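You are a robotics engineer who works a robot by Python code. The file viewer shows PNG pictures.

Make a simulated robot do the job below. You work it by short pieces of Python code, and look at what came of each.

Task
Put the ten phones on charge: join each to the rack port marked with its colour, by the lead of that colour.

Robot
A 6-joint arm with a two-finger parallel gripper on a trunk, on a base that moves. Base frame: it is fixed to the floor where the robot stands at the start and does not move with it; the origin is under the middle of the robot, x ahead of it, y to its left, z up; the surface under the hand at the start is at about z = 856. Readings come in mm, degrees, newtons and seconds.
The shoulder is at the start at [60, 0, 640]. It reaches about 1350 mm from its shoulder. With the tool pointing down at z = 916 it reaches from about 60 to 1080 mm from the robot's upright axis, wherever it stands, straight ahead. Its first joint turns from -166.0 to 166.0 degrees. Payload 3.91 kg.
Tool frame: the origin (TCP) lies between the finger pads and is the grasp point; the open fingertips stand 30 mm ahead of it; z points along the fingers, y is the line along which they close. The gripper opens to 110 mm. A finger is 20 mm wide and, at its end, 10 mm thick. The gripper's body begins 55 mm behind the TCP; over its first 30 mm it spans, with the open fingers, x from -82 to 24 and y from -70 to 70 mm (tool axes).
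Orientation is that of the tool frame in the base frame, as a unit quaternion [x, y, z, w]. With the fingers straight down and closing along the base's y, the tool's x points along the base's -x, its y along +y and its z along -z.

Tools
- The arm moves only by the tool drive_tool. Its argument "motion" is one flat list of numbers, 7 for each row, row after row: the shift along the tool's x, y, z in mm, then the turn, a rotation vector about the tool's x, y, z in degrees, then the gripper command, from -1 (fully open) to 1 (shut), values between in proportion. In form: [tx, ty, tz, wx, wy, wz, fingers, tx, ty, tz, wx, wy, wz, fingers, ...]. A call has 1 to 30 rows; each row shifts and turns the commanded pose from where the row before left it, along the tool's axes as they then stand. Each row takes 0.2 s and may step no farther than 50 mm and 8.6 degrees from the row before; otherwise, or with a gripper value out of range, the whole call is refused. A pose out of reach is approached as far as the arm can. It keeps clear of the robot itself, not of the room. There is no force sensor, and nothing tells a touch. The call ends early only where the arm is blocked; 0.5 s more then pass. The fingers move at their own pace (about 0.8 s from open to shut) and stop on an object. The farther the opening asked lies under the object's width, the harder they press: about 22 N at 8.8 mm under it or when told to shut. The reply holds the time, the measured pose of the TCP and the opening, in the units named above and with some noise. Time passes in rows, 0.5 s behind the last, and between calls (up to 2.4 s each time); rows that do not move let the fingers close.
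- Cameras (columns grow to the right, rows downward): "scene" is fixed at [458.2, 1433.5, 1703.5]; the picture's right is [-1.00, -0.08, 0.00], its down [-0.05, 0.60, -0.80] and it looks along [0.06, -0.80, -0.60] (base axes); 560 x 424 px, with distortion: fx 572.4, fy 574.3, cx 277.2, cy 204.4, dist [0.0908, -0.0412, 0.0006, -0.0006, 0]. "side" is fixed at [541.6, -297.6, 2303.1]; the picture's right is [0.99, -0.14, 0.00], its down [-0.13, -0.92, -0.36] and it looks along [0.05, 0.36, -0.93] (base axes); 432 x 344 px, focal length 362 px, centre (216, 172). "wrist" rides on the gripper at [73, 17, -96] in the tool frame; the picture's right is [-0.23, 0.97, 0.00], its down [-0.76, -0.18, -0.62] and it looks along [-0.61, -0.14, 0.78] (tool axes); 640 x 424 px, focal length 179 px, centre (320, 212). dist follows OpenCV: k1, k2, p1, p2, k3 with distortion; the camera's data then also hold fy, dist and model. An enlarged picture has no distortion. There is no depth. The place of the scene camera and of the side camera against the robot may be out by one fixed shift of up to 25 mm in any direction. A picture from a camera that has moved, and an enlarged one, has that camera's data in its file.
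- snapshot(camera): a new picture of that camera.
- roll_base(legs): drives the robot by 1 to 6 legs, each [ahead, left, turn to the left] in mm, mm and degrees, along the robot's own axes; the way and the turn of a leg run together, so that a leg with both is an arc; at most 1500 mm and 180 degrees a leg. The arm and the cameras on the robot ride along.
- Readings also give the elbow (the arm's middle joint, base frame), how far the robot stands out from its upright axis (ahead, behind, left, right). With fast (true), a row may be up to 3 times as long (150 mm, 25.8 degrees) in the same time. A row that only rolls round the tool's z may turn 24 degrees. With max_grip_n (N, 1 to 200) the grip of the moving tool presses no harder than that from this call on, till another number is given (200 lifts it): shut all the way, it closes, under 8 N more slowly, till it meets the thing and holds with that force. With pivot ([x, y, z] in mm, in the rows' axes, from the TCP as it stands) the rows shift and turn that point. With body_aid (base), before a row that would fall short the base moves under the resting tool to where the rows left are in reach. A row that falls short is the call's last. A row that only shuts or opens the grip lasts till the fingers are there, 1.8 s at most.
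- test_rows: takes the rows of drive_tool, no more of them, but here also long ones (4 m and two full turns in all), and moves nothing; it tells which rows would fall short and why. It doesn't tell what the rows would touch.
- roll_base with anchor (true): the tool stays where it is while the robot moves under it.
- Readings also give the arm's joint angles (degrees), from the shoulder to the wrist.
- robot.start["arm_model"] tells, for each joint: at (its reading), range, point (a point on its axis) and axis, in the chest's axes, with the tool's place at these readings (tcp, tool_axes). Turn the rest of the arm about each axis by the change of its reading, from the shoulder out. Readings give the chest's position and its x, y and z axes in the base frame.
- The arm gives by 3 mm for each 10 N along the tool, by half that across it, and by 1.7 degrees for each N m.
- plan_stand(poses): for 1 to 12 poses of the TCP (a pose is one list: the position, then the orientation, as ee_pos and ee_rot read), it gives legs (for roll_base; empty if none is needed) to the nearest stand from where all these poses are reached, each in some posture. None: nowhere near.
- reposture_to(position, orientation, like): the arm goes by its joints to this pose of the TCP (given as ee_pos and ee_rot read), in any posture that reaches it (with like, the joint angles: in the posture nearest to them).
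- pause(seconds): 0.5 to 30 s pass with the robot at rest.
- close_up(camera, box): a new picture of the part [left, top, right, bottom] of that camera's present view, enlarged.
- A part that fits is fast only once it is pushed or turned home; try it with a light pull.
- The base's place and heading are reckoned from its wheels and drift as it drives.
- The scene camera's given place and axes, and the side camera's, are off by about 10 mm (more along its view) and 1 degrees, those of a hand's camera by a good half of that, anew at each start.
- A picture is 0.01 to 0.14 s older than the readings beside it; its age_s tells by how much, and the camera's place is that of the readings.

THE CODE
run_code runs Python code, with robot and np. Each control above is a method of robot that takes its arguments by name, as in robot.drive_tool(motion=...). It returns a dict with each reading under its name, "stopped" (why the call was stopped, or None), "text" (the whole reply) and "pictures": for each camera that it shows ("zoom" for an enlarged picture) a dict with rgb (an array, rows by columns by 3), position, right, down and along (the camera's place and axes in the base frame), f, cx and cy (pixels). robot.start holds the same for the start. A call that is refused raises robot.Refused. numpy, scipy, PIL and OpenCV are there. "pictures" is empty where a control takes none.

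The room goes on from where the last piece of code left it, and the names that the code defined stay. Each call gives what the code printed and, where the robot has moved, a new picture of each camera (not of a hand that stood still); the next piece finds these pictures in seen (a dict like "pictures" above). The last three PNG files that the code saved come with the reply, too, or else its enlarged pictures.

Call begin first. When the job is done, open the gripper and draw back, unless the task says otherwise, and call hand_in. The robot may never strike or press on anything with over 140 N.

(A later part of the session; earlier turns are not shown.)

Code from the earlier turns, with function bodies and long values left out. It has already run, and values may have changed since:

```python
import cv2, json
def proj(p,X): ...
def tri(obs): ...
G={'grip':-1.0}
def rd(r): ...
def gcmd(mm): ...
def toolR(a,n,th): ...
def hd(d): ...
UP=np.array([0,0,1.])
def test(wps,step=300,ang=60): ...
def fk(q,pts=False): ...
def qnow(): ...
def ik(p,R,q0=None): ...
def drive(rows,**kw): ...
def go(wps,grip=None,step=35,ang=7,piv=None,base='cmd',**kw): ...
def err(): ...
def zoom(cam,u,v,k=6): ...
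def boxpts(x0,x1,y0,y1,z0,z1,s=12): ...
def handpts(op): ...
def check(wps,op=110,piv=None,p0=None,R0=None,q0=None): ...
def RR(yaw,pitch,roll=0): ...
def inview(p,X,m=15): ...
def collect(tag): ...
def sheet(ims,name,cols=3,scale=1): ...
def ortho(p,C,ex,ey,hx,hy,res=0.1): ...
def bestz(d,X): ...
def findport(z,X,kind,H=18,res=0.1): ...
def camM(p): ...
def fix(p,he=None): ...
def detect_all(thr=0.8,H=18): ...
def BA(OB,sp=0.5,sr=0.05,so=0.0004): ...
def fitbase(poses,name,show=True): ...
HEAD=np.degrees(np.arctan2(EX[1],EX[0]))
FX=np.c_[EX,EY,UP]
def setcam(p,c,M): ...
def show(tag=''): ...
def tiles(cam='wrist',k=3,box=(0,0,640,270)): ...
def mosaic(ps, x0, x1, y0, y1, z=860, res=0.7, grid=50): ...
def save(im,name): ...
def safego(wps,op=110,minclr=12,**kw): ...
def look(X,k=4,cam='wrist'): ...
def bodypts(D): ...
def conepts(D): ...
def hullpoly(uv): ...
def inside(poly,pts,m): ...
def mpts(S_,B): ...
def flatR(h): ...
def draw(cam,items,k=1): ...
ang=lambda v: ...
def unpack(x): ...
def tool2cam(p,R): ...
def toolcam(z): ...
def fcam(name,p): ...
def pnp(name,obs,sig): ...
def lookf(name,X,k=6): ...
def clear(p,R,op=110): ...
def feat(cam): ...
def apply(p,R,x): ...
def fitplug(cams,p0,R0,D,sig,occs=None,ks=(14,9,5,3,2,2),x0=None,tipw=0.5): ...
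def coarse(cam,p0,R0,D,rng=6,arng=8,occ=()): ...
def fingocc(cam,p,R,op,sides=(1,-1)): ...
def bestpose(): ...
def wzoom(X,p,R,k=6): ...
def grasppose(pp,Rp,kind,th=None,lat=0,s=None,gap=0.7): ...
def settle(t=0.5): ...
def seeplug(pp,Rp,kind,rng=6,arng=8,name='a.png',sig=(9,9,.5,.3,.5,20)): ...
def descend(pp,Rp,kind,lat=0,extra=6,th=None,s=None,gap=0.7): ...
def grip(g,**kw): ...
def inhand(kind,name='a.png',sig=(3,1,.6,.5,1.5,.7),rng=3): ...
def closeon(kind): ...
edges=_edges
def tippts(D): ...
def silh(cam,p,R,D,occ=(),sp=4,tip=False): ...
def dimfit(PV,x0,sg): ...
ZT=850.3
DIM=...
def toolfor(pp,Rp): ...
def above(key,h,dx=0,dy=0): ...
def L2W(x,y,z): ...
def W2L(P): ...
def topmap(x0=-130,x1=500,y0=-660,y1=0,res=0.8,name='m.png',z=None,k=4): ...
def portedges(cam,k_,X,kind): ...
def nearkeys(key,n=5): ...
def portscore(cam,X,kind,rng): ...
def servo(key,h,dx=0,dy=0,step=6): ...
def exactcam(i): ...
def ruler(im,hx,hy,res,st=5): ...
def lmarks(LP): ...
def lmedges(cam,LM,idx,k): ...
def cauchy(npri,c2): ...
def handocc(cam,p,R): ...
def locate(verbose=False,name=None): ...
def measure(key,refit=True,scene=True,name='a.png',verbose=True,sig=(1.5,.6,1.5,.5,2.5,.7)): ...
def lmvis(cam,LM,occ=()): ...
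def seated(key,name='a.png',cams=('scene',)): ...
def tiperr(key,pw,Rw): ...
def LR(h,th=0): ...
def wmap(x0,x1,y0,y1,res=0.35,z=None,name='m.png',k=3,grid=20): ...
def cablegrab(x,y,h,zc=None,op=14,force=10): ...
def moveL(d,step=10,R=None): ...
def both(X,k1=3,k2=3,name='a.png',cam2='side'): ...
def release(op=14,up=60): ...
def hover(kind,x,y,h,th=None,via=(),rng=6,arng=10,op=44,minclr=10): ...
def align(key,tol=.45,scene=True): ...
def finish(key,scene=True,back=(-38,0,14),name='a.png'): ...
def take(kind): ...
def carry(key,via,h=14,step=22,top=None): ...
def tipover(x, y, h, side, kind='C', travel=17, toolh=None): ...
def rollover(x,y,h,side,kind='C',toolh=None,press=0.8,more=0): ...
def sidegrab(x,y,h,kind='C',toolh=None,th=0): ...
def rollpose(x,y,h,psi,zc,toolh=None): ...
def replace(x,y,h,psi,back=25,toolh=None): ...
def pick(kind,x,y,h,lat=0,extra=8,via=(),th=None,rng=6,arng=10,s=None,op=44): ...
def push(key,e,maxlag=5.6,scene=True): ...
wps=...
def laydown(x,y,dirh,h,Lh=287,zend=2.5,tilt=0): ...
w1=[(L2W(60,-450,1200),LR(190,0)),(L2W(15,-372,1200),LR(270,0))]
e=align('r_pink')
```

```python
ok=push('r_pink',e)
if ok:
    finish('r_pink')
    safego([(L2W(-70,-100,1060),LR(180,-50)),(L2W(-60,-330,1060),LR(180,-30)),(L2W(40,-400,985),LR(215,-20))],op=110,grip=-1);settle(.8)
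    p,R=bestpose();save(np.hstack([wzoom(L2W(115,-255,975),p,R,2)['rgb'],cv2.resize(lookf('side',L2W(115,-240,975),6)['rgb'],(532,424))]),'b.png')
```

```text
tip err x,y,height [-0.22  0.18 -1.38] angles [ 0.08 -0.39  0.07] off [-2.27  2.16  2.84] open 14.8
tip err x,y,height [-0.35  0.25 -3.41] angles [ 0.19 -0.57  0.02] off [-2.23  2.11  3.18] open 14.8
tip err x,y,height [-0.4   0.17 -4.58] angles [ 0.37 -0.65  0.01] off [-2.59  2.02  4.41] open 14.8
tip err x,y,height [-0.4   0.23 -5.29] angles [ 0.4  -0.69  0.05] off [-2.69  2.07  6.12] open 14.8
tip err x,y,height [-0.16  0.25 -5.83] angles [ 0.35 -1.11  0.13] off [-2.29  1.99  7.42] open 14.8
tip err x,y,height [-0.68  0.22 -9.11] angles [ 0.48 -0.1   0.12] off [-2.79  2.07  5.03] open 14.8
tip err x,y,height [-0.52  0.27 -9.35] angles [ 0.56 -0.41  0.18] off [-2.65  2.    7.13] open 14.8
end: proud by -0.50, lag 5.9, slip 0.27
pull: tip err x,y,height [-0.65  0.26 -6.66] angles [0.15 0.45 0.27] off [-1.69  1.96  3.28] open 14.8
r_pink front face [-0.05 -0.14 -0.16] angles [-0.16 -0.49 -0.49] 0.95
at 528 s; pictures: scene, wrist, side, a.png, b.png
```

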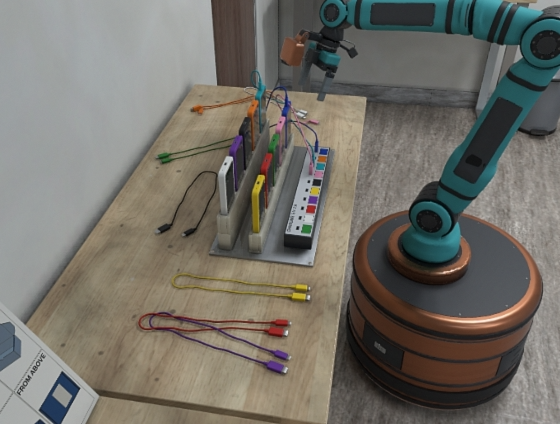

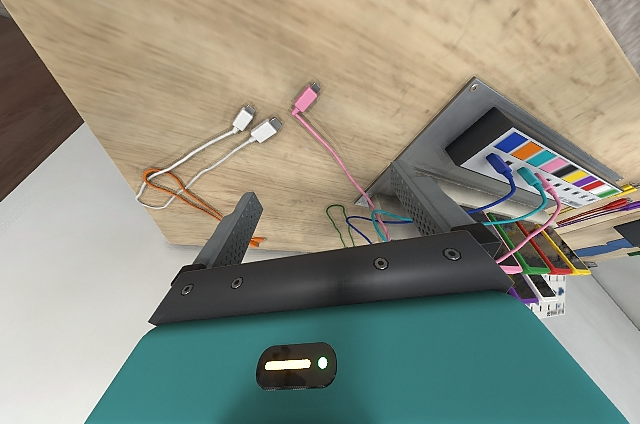

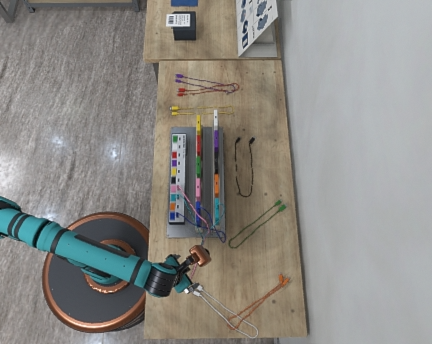

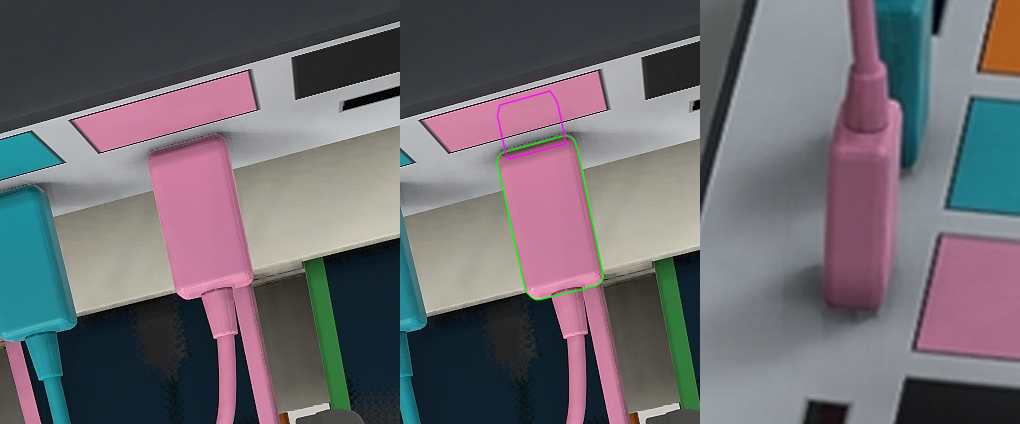

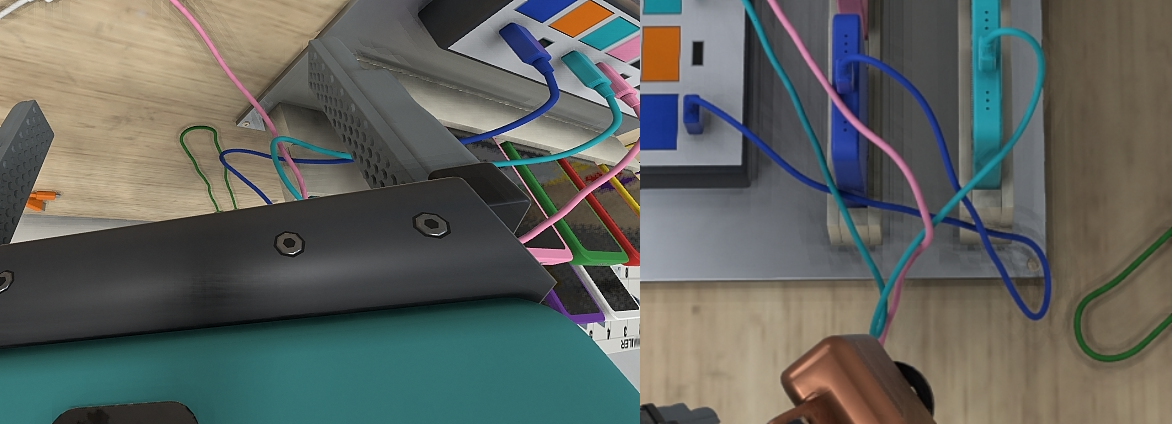

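```python
pick('C',52,-396,160,via=[(L2W(50,-400,985),LR(170,10))],rng=8,arng=14)
safego([(L2W(110,-420,940),LR(170,15)),(L2W(190,-400,1000),LR(180,0)),(L2W(215,-350,1090),LR(180,-25))],op=12,step=20,ang=6);settle(1)
both(L2W(130,-280,1000),3,3,name='b.png')
```

```text
plug [ 446.65 -126.38  854.25] 150.0 {'n': 142, 'inl': 0.93, 'med': 0.05, 'x': array([ 7.32,  2.05,  0.02, -0.  ,  0.01, -3.34])} off [0.56 1.68 1.82]
local [  44.17 -396.07  854.25] 156.7
plug [ 446.83 -126.75  854.23] 150.0 {'n': 153, 'inl': 0.92, 'med': 0.05, 'x': array([-0.33,  0.23,  0.  ,  0.  , -0.  ,  0.05])} off [0.94 0.69 1.45]
plug [ 446.66 -126.78  854.26] 151.5 {'n': 160, 'inl': 0.93, 'med': 0.05, 'x': array([ 0.12,  0.11,  0.03, -0.  , -0.  ,  1.48])} off [1.43 0.74 5.77]
open 20.6 corner in plug frame [1.48 0.21 5.02]
Traceback (most recent call last):
  File "code78", line 1, in <module>
    pick('C',52,-396,160,via=[(L2W(50,-400,985),LR(170,10))],rng=8,arng=14)
    ~~~~^^^^^^^^^^^^^^^^^^^^^^^^^^^^^^^^^^^^^^^^^^^^^^^^^^^^^^^^^^^^^^^^^^^
  File "code70", line 6, in pick
    assert hgt<2.4,'finger high %.1f'%hgt
           ^^^^^^^
AssertionError: finger high 5.1
at 535 s; pictures: scene, wrist, side, a.png
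```

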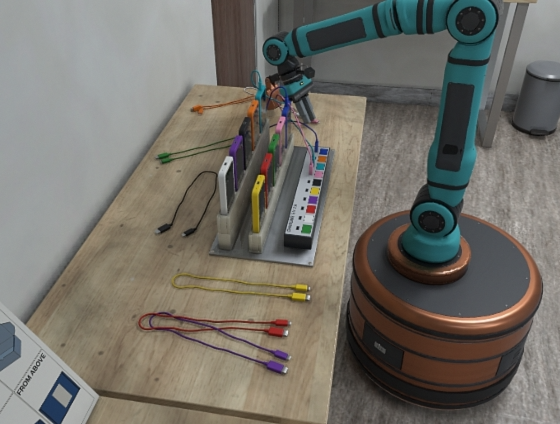

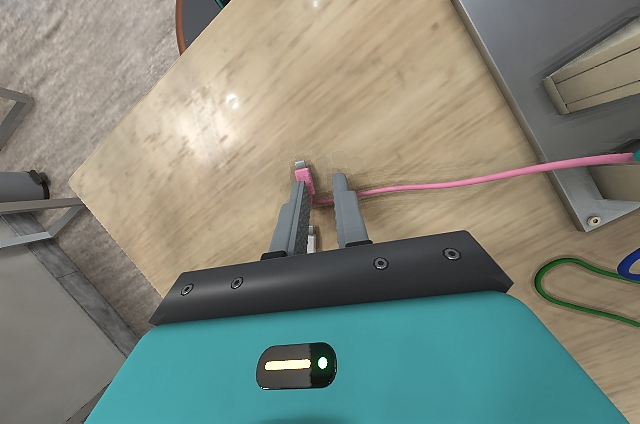

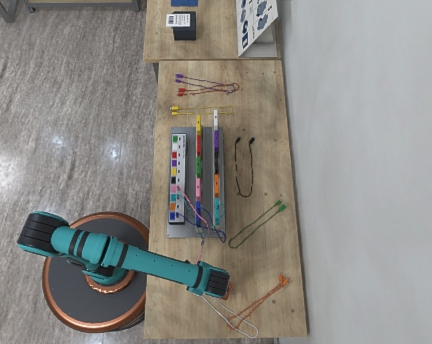

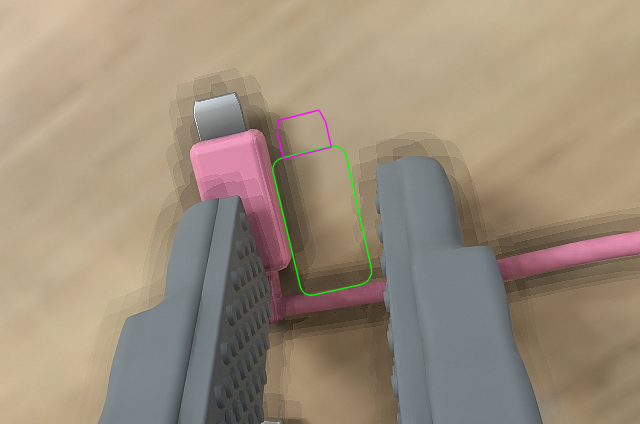

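```python
go([(G['cp']+UP*28,G['cR'])],step=7);settle()
def quality(cam,p,R,D,oc):
    S_=silh(cam,p,R,D,occ=oc,sp=3);d,s=edges(cam,S_,2);return round(float(((abs(d)<1.3)&(s>.04)).mean()),2)
def seeplug(pp,Rp,kind,rng=6,arng=8,name='a.png',sig=(9,9,.5,.3,.5,20)):
    p,R=bestpose();D=DIM[kind];z=wzoom(pp-Rp[:,0]*10,p,R,5 if rng<10 else 4);oc=fingocc(z,p,R,G['r']['opening'])
    if rng: pp,Rp=apply(pp,Rp,coarse(z,pp,Rp,D,rng,arng,()))
    p2,R2=fitplug([z],pp,Rp,D,sig,[oc],ks=(5,3,2,2) if rng else (10,6,3,2,2));G['q']=quality(z,p2,R2,D,oc)
    if name: save(draw(z,[(p2,R2,D)]),name)
    G['off']=p-G['cp'];print('plug',W2L(p2-R2[:,0]*D['L']/2),round(ang(R2[:,0])-HEAD,1),'q',G['q'],'tilt',G['fit']['x'][3:5],'off',G['off']);return p2,R2
def pick(kind,x,y,h,lat=0,extra=8,via=(),th=None,rng=16,arng=12,s=None,op=50):
    hover(kind,x,y,h,th=th,via=via,rng=rng,arng=arng,op=op)
    assert G['q']>.7,'poor fit'
    p3,R3=descend(*G['pl'],kind,lat=lat,extra=extra,th=th,s=s)
    p,R=bestpose();hgt=(p+R@[-10,0,30])[2]-G.get('zp',ZT)
    assert hgt<2.4,'finger high %.1f'%hgt
    take(kind)
pick('C',38,-406,158)
safego([(L2W(110,-420,940),LR(170,15)),(L2W(190,-400,1000),LR(180,0)),(L2W(215,-350,1090),LR(180,-25))],op=12,step=20,ang=6);settle(1)
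both(L2W(130,-280,1000),3,3,name='b.png')
```

```text
plug [  32.87 -405.09  854.2 ] 156.9 q 0.99 tilt [ 0.01 -0.02] off [-0.07  0.84  1.56]
local [  32.87 -405.09  854.2 ] 156.9
plug [  33.61 -405.5   854.38] 157.0 q 1.0 tilt [-0.08  0.13] off [1.12 1.45 0.39]
plug [  33.07 -405.53  854.81] 157.0 q 1.0 tilt [-0.08  0.14] off [0.65 1.8  1.64]
open 20.7 corner in plug frame [ 1.98 -0.47  1.33]
in hand [10.57  0.51 37.93] tilt 28.0 {'n': 145, 'inl': 0.94, 'med': 0.23, 'x': array([ 0.2 , -0.51,  0.2 , -0.12, -0.38, -0.87])} open 11.6
at 550 s; pictures: scene, wrist, side, a.png, b.png
```

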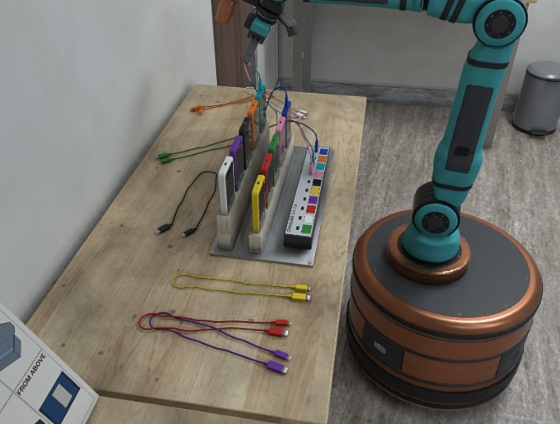

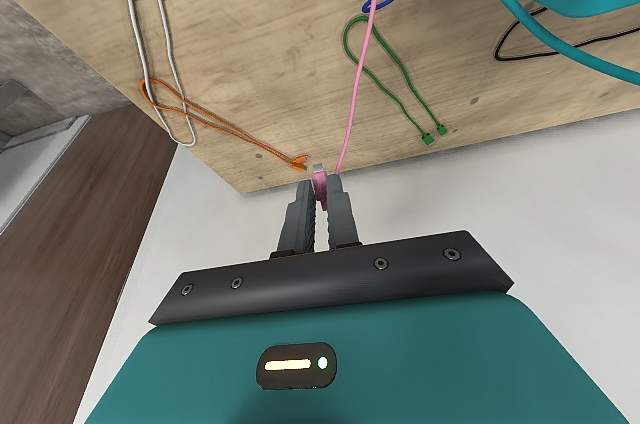

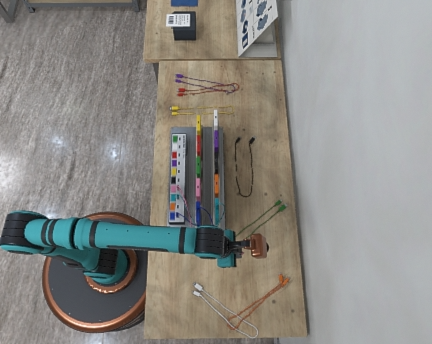

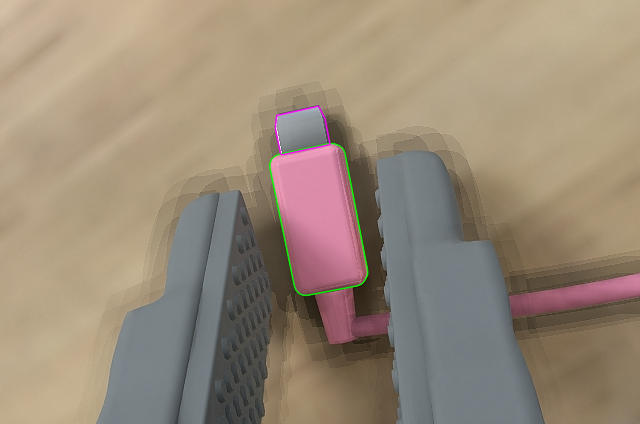

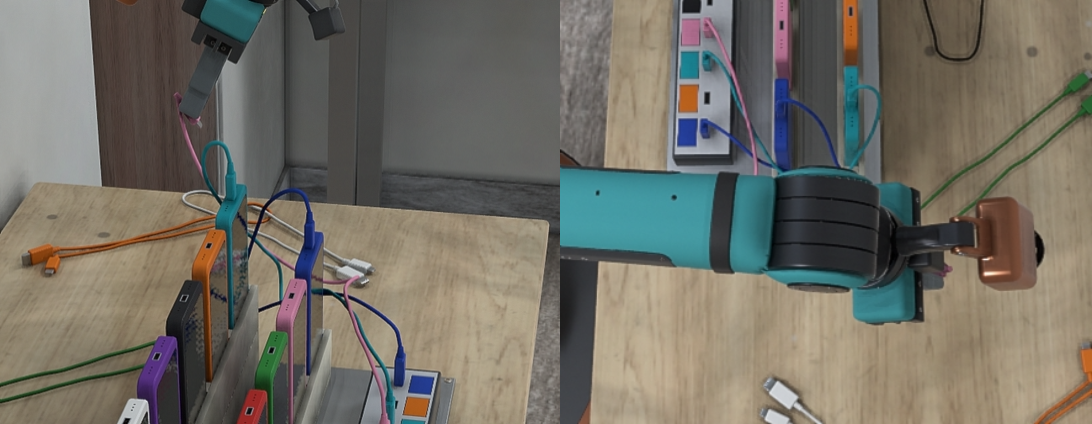

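```python
carry('p_pink',[(L2W(130,-340,1140),LR(180,-35)),(L2W(20,-270,1140),LR(180,-50)),(L2W(10,-120,1120),LR(180,-60))],top=45)
e=align('p_pink');both(L2W(60,-180,1000),3,3,name='b.png')
```

```text
loc {'n': 132, 'inl': 0.87, 'med': 0.13, 'x': array([ 0.06,  0.07,  0.26,  0.03, -0.01, -0.04])}
fit {'n': 196, 'inl': 0.74, 'med': 0.31, 'x': array([ 0.22,  0.31, -0.97, -0.  , -2.63, -0.5 ])} rel [10.31  0.21 38.89] 25.4
tip err x,y,height [ 3.08 -0.23 13.44] angles [0.97 2.8  0.18] off [-1.06  0.38  2.24] open 11.5
tip err x,y,height [-0.83  1.11  4.45] angles [0.16 1.4  0.15] off [-1.62  1.54  2.71] open 11.5
tip err x,y,height [-0.22 -0.18  2.04] angles [0.04 0.08 0.19] off [-1.85  1.29  2.68] open 11.5
at 559 s; pictures: scene, wrist, side, a.png, b.png
```

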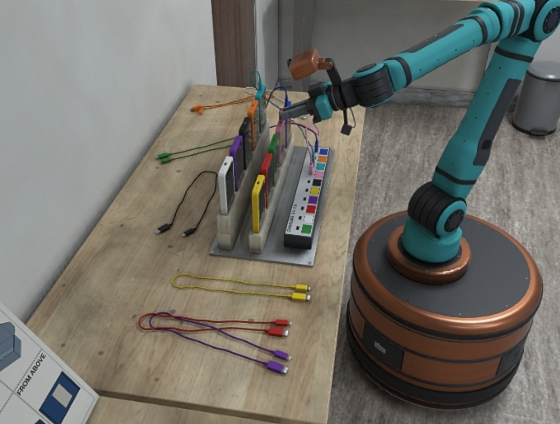

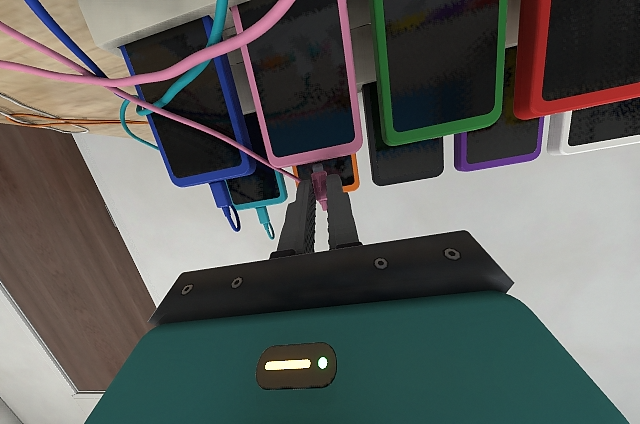

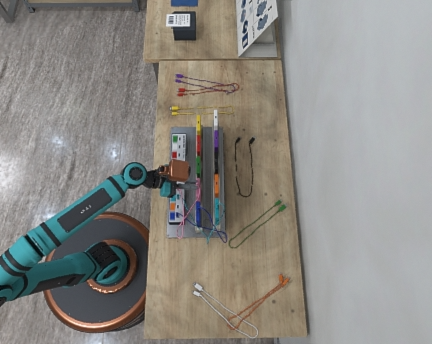

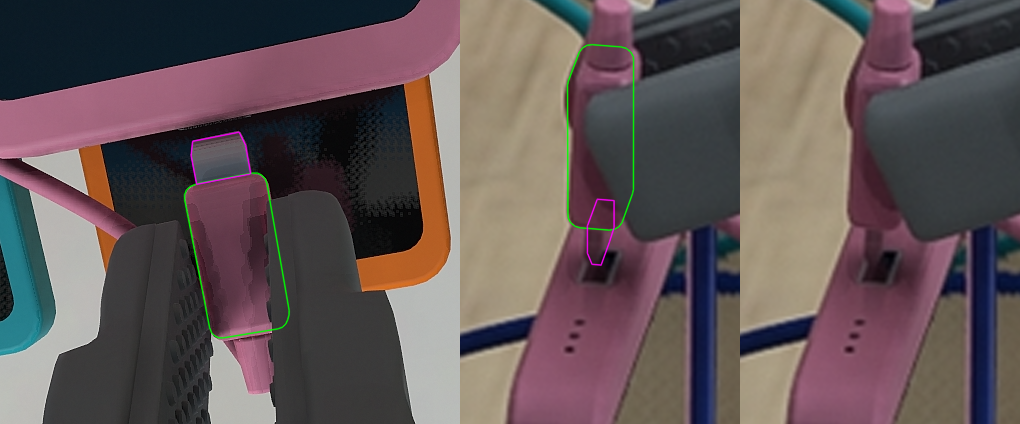

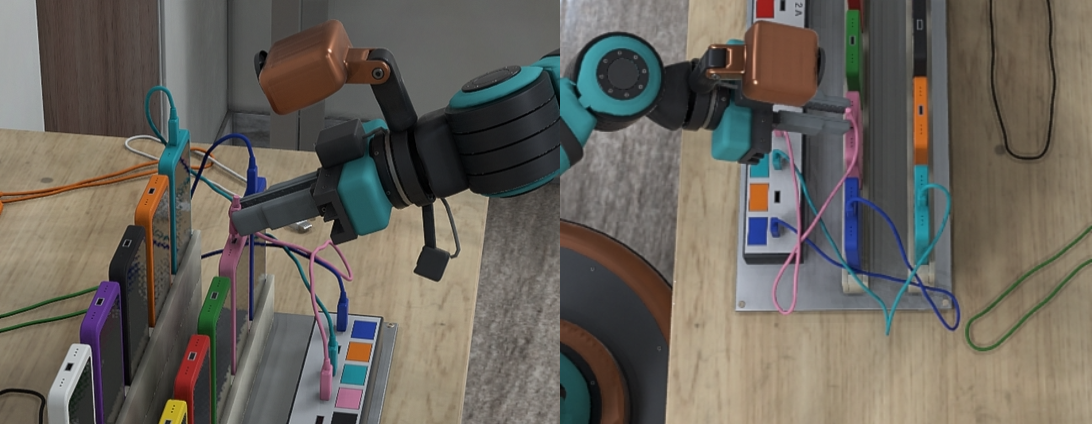

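```python
ok=push('p_pink',e)
if ok:
    finish('p_pink',back=(-34,0,22))
    safego([(L2W(-40,-100,1150),LR(180,-50))],op=20);both(L2W(60,-180,1000),3,3,name='b.png')
```

```text
tip err x,y,height [ 0.6   0.21 -1.21] angles [-0.37 -2.18  0.24] off [-1.6   1.63  4.2 ] open 11.5
tip err x,y,height [-0.08  0.17 -2.23] angles [-0.45 -3.32  0.4 ] off [-2.34  1.61  5.57] open 11.5
tip err x,y,height [ 0.01 -0.11 -5.31] angles [-0.62 -3.25  0.39] off [-2.34  1.41  4.75] open 11.5
tip err x,y,height [-1.06 -0.11 -6.22] angles [-0.61 -3.32  0.42] off [-3.56  1.56  6.1 ] open 11.5
tip err x,y,height [-0.86 -0.34 -6.21] angles [-0.81 -5.23  0.13] off [-4.28  1.69  8.26] open 11.5
end: proud by 0.04, lag 5.6, slip 0.41
pull: tip err x,y,height [ 0.28 -1.16 -6.11] angles [-0.78 -2.93  0.11] off [-2.1   0.64  2.36] open 11.5
p_pink front face [-0.08  0.01  0.05] angles [ 0.17 -0.76  0.99] 0.75
at 577 s; pictures: scene, wrist, side, a.png, b.png
```

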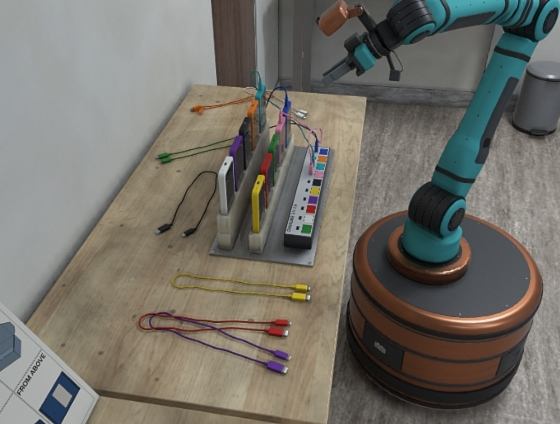

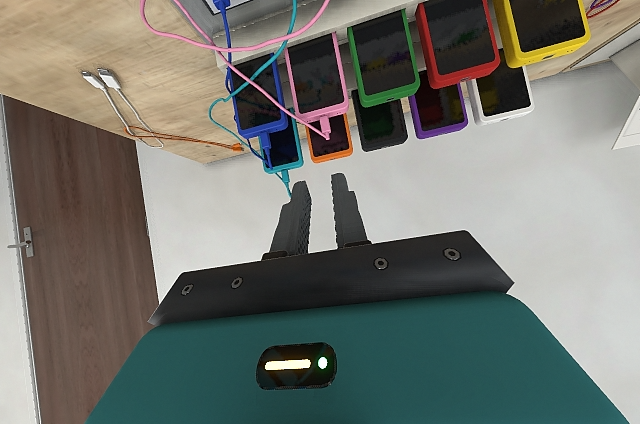

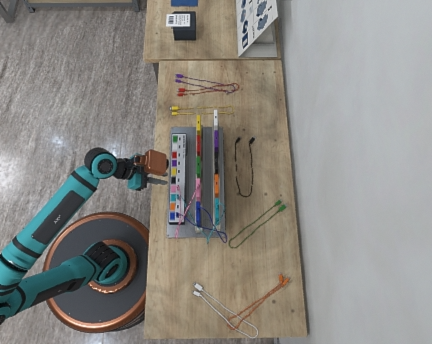

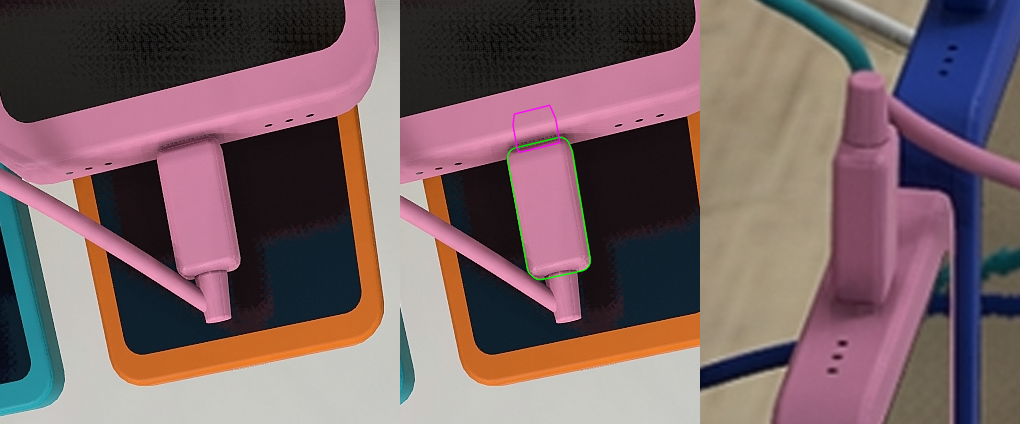

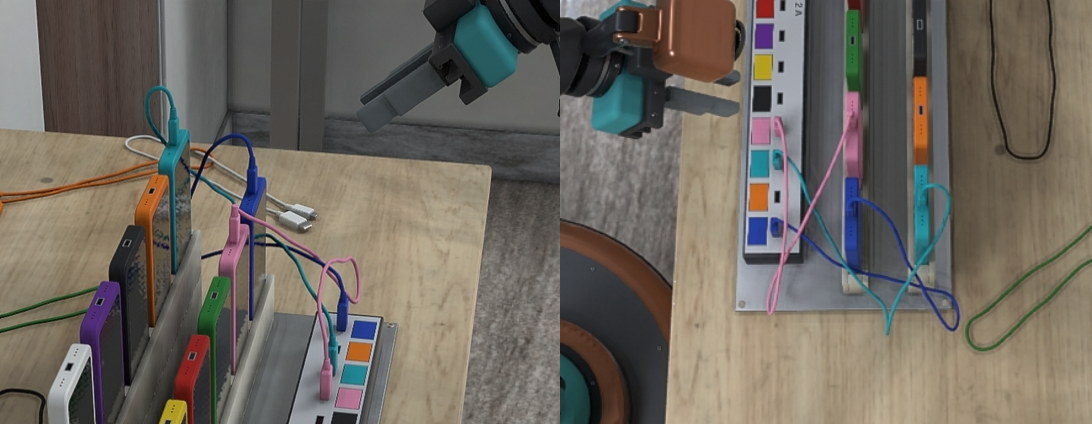

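```python
safego([(L2W(-40,-330,1170),LR(180,-30)),(L2W(200,-500,1050),LR(180,0)),(L2W(325,-510,975),LR(180,12))],op=110,grip=-1);settle(.8)
wmap(170,460,-625,-380,res=.33)
```

```text
Traceback (most recent call last):
  File "code82", line 1, in <module>
    safego([(L2W(-40,-330,1170),LR(180,-30)),(L2W(200,-500,1050),LR(180,0)),(L2W(325,-510,975),LR(180,12))],op=110,grip=-1);settle(.8)
    ~~~~~~^^^^^^^^^^^^^^^^^^^^^^^^^^^^^^^^^^^^^^^^^^^^^^^^^^^^^^^^^^^^^^^^^^^^^^^^^^^^^^^^^^^^^^^^^^^^^^^^^^^^^^^^^^^^^^^^^
  File "code17", line 27, in safego
    raise RuntimeError('unsafe %s'%c)
RuntimeError: unsafe {'clr': array([231.49, 130.89, 133.75,  93.28,  -2.35]), 'marg': array([123.43,  48.29,  32.65, 127.37,  20.44, 119.37]), 'dq': np.float64(6.9), 'q5': np.float64(66.0), 'q': array([ 21.9 ,  16.35,  80.69,  -3.14,  94.56, -15.14])}
at 577 s; pictures: none, as the robot has not moved
```

```python
safego([(L2W(-40,-330,1170),LR(180,-30)),(L2W(200,-500,1050),LR(180,0)),(L2W(305,-510,1000),LR(180,5))],op=110,grip=-1);settle(.8)
wmap(170,460,-625,-380,res=.33)
```

```text
at 583 s; pictures: scene, wrist, side, m.png
```

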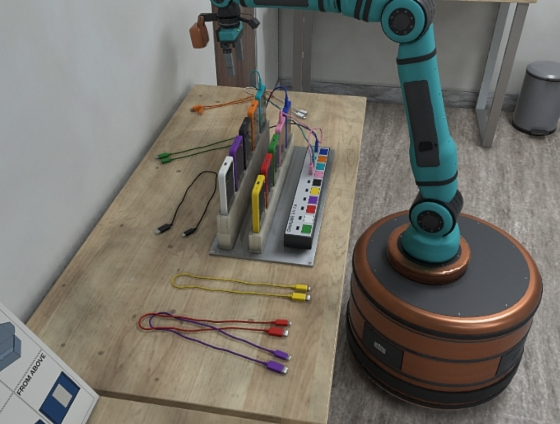

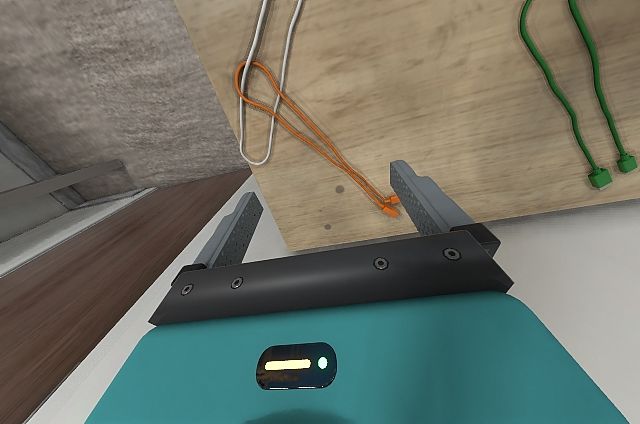

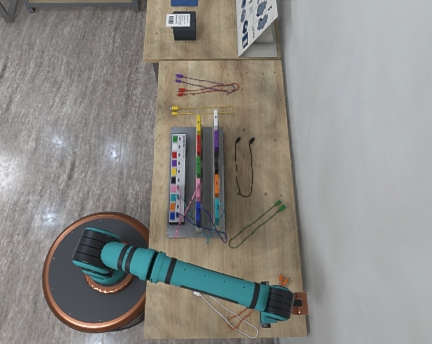

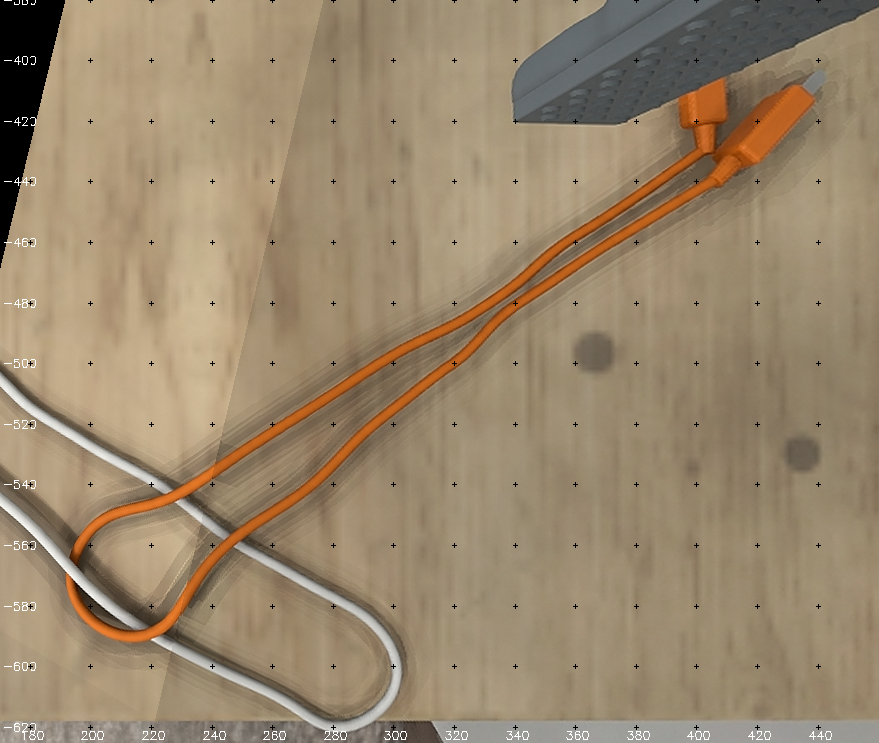

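```python
safego([(L2W(235,-572,960),LR(58,0))],op=60)
cablegrab(234.5,-571.5,58,zc=ZT+1.0,op=13)
wps=[(L2W(238,-568,920),LR(58,0)),(L2W(250,-550,1020),LR(58,0)),(L2W(255,-535,1130),LR(58,0))]
safego(wps,op=3,step=18,minclr=-3);settle(1);both(L2W(240,-540,920),3.5,3.5,cam2='wrist')
```

```text
at [ 233.94 -571.02  850.68]
opening 3.0
at 600 s; pictures: scene, wrist, side, a.png
```

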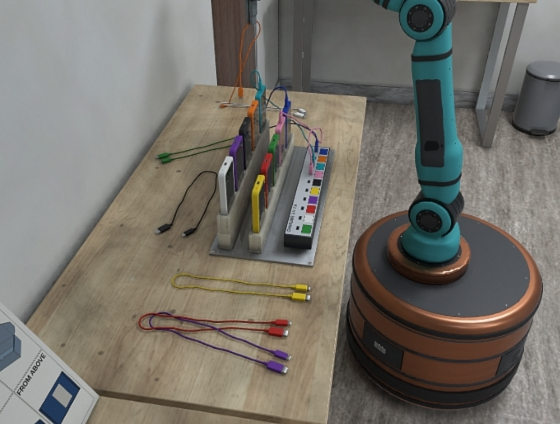

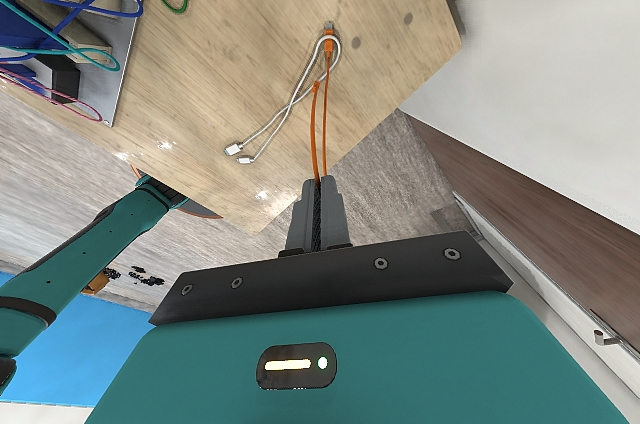

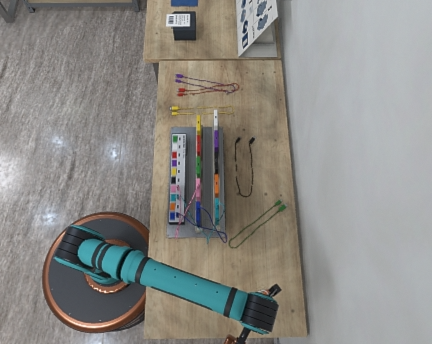

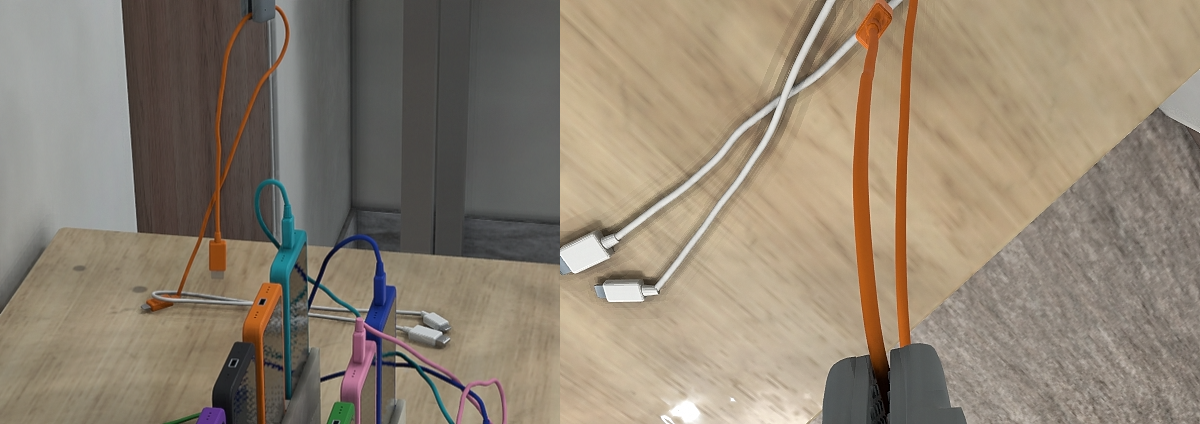

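```python
safego([(L2W(270,-515,1180),LR(58,0)),(L2W(270,-505,1240),LR(58,0))],op=3,step=15,minclr=-3);settle(1.5);both(L2W(270,-500,920),3.5,3.5,cam2='wrist')
```

```text
at 605 s; pictures: scene, wrist, side, a.png
```

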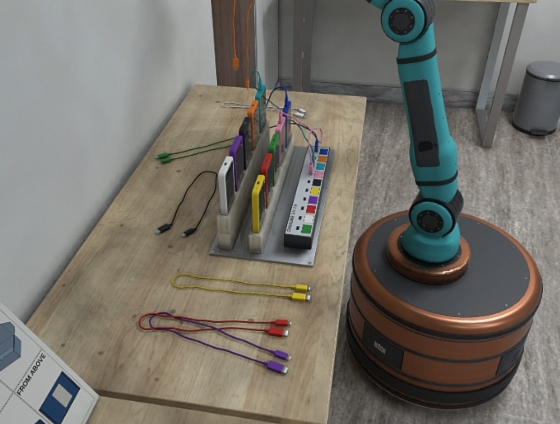

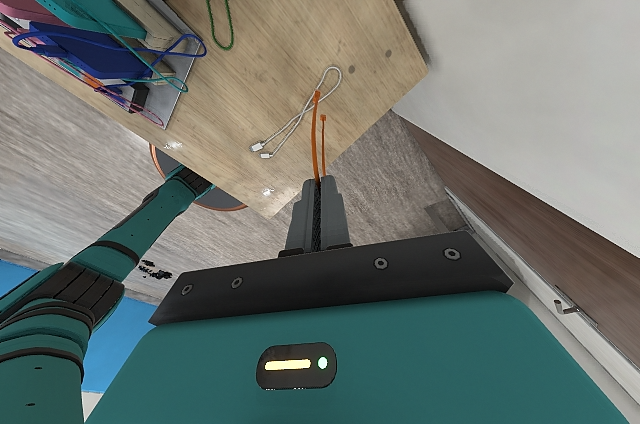

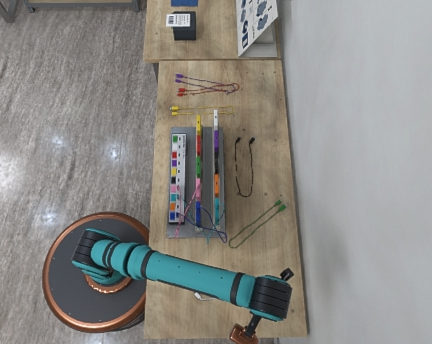

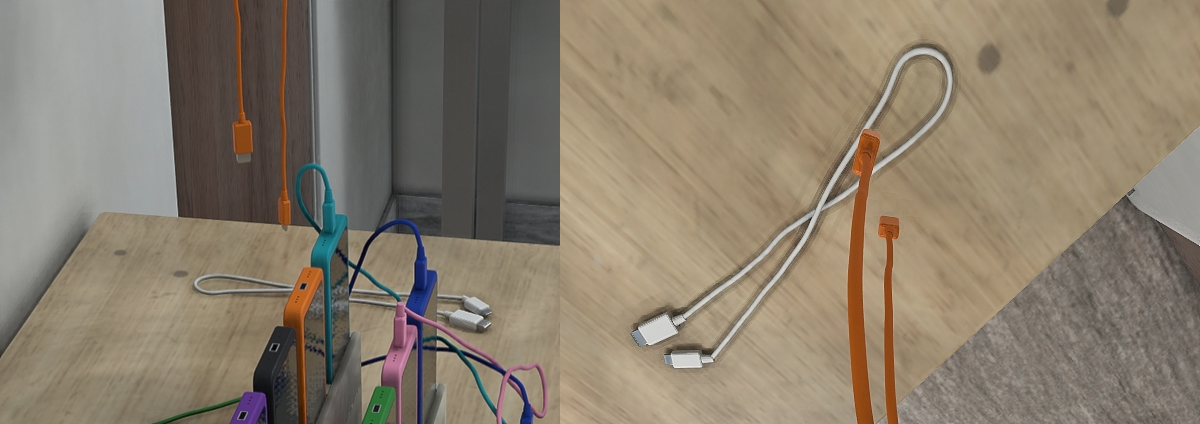

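```python
G['off']=np.array([-1.,1,1.5])
safego([(L2W(150,-420,1245),LR(75,0)),(L2W(25,-362,1240),LR(90,0))],op=3,step=20,ang=5);settle(3)
safego(laydown(25,-362,0,90,Lh=335),op=3,step=18,minclr=-2);settle(1)
release()
PARK=[(L2W(100,-420,1200),LR(170,-20)),(L2W(-70,-300,1200),LR(180,-40)),(L2W(-70,-100,1200),LR(180,-50))]
safego([(L2W(320,-400,1100),LR(110,0))]+PARK,op=14)
topmap(-130,500,-560,-200,res=.7)
```

```text
at 629 s; pictures: scene, wrist, side, m.png
```

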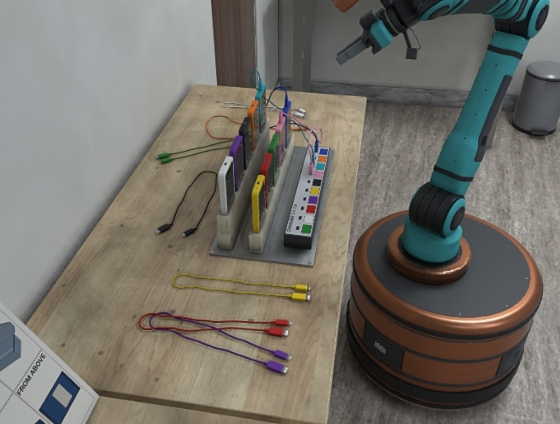

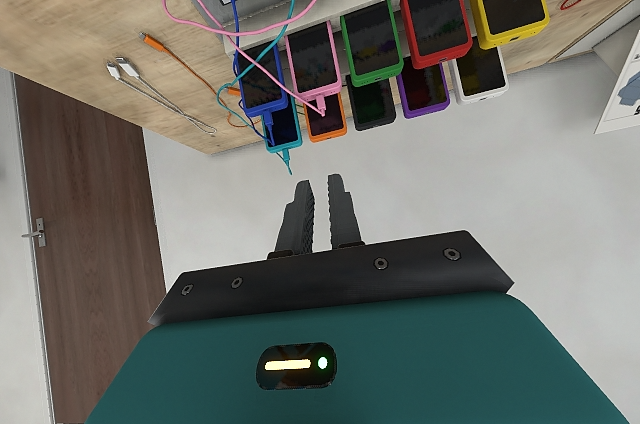

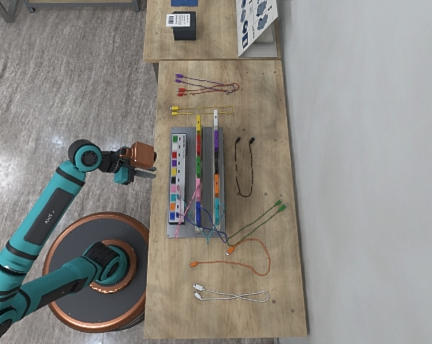

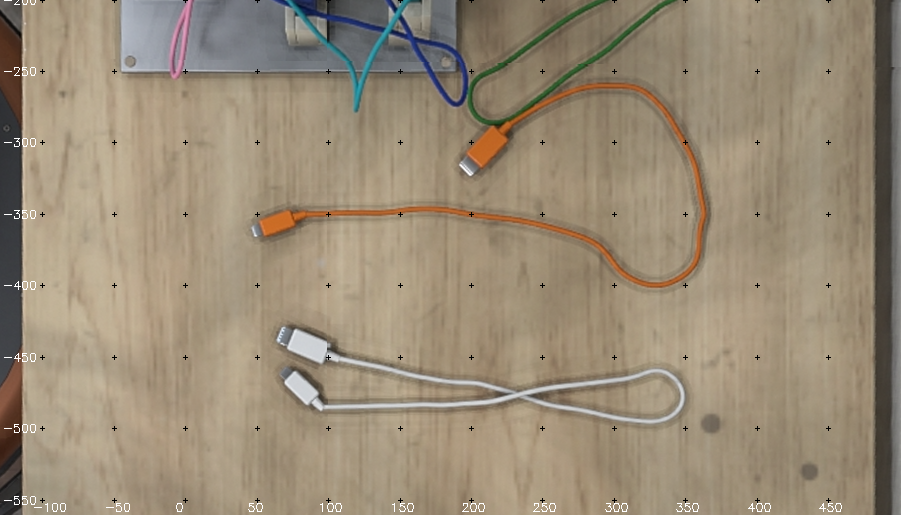

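```python
safego([(L2W(-70,-330,1200),LR(180,-30)),(L2W(200,-400,1150),LR(200,0)),(L2W(275,-260,1050),LR(215,0)),(L2W(270,-235,950),LR(215,0))],op=110,grip=-1);settle(.8)
wmap(180,320,-330,-180,res=.33)
```

```text
at 637 s; pictures: scene, wrist, side, m.png
```

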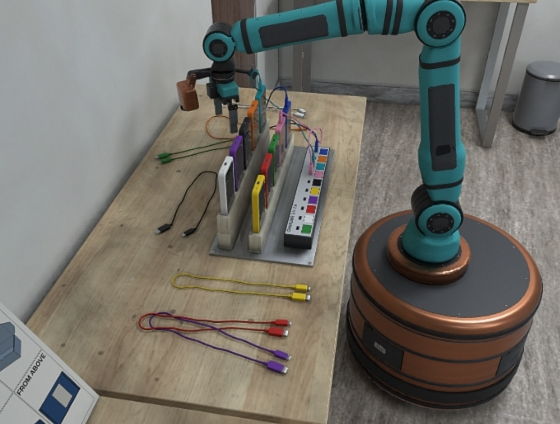

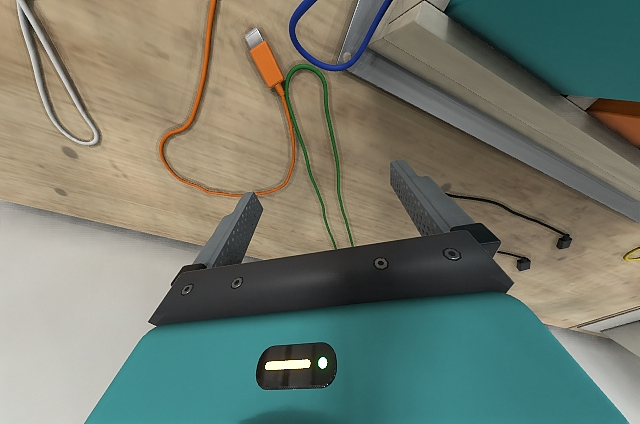

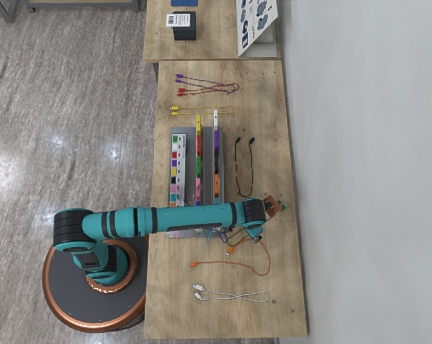

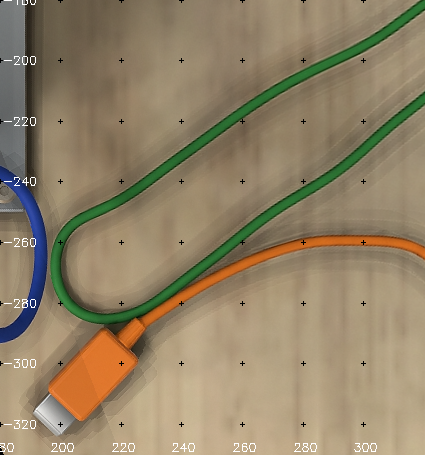

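```python
cablegrab(250,-222.5,217)
moveL((5,5,25),step=10);moveL((45,50,0),step=12);moveL((0,0,-23),step=8);release(up=70)
pick('A',211,-304,229,via=[(L2W(260,-270,1000),LR(225,10))],rng=8)
```

```text
at [ 250.69 -223.93  851.87]
opening 2.7
plug [ 208.09 -308.63  854.78] -149.5 q 0.08 tilt [-0.    0.01] off [-1.41  0.3   1.66]
local [ 208.09 -308.63  854.78] -149.5
Traceback (most recent call last):
  File "code88", line 3, in <module>
    pick('A',211,-304,229,via=[(L2W(260,-270,1000),LR(225,10))],rng=8)
    ~~~~^^^^^^^^^^^^^^^^^^^^^^^^^^^^^^^^^^^^^^^^^^^^^^^^^^^^^^^^^^^^^^
  File "code79", line 12, in pick
    assert G['q']>.7,'poor fit'
           ^^^^^^^^^
AssertionError: poor fit
at 654 s; pictures: scene, wrist, side, a.png
```

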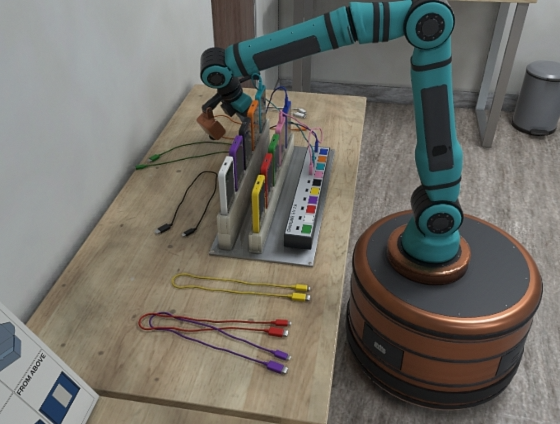

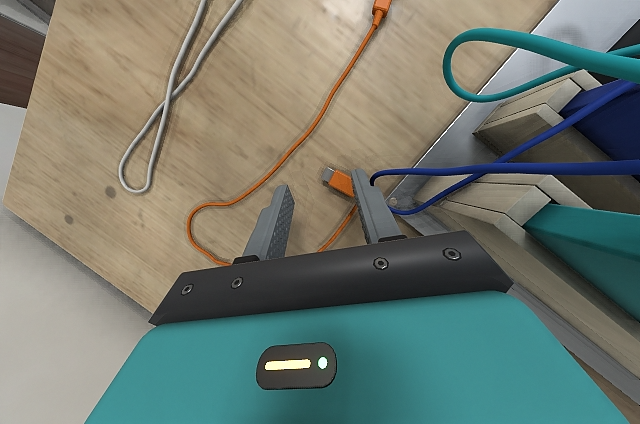

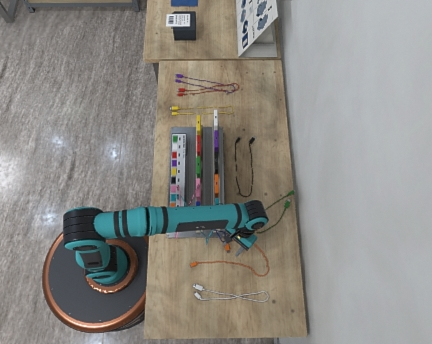

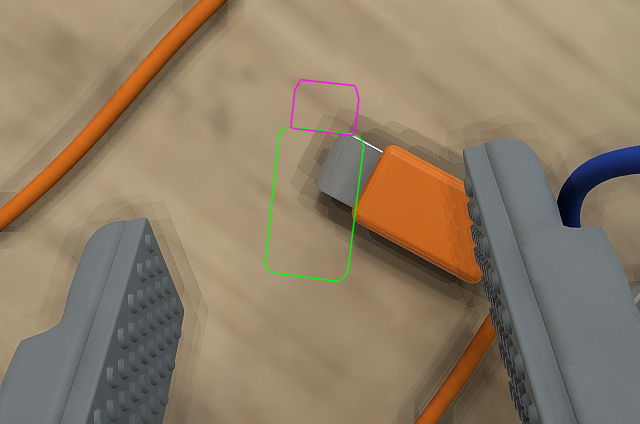

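```python
safego([(G['cp']+FX@[15,-25,70],LR(229,15)),(L2W(200,-420,1150),LR(200,0))]+PARK,op=50)
topmap(-30,500,-520,0,res=.65)
```

```text
at 661 s; pictures: scene, wrist, side, m.png
```

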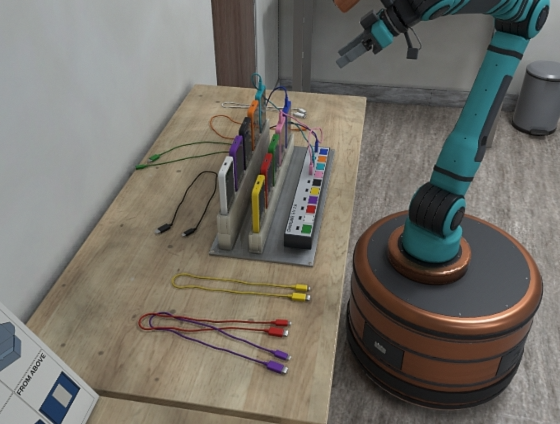

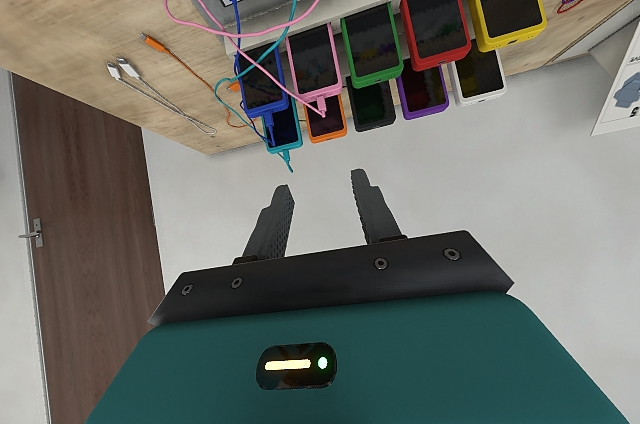

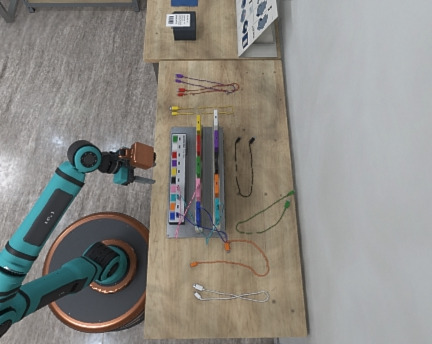

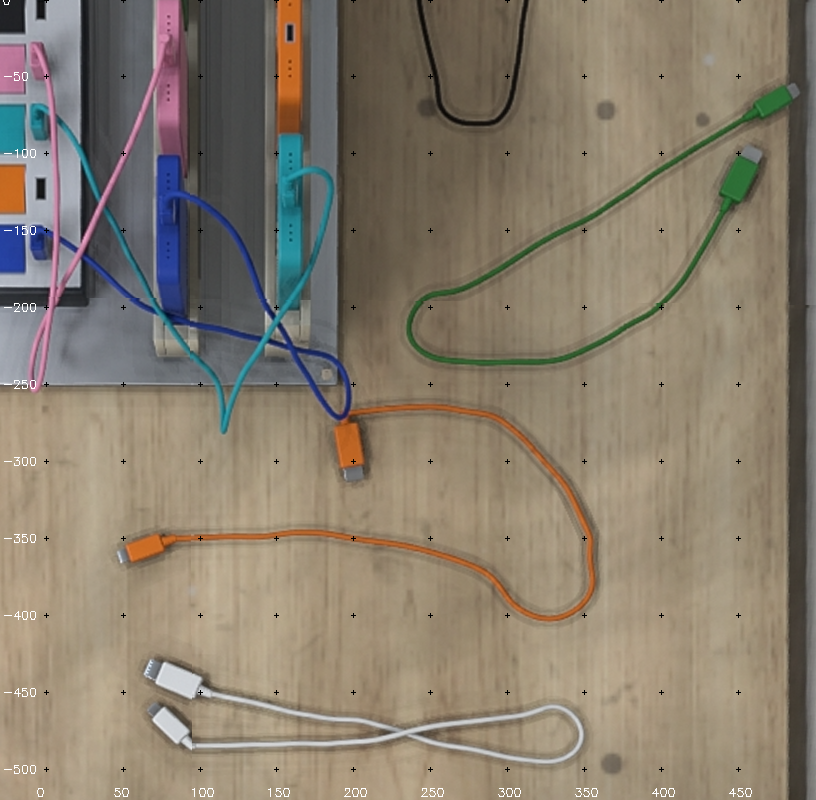

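```python
safego([(L2W(-70,-330,1200),LR(180,-30)),(L2W(200,-420,1150),LR(180,0)),(L2W(295,-300,1050),LR(175,0)),(L2W(288,-272,935),LR(172,0))],op=50);settle(.5);G['off']=bestpose()[0]-G['cp']
cablegrab(285,-268.5,172)
moveL((0,0,5),step=5);moveL((55,-50,0),step=10,R=LR(160,0));moveL((0,0,-4),step=4);release(up=70)
safego([(L2W(290,-320,960),LR(175,5))],op=60,grip=gcmd(70));settle(.8)
wmap(190,420,-420,-250,res=.4)
```

```text
at [ 283.56 -269.    850.93]
opening 3.1
at 684 s; pictures: scene, wrist, side, m.png
```

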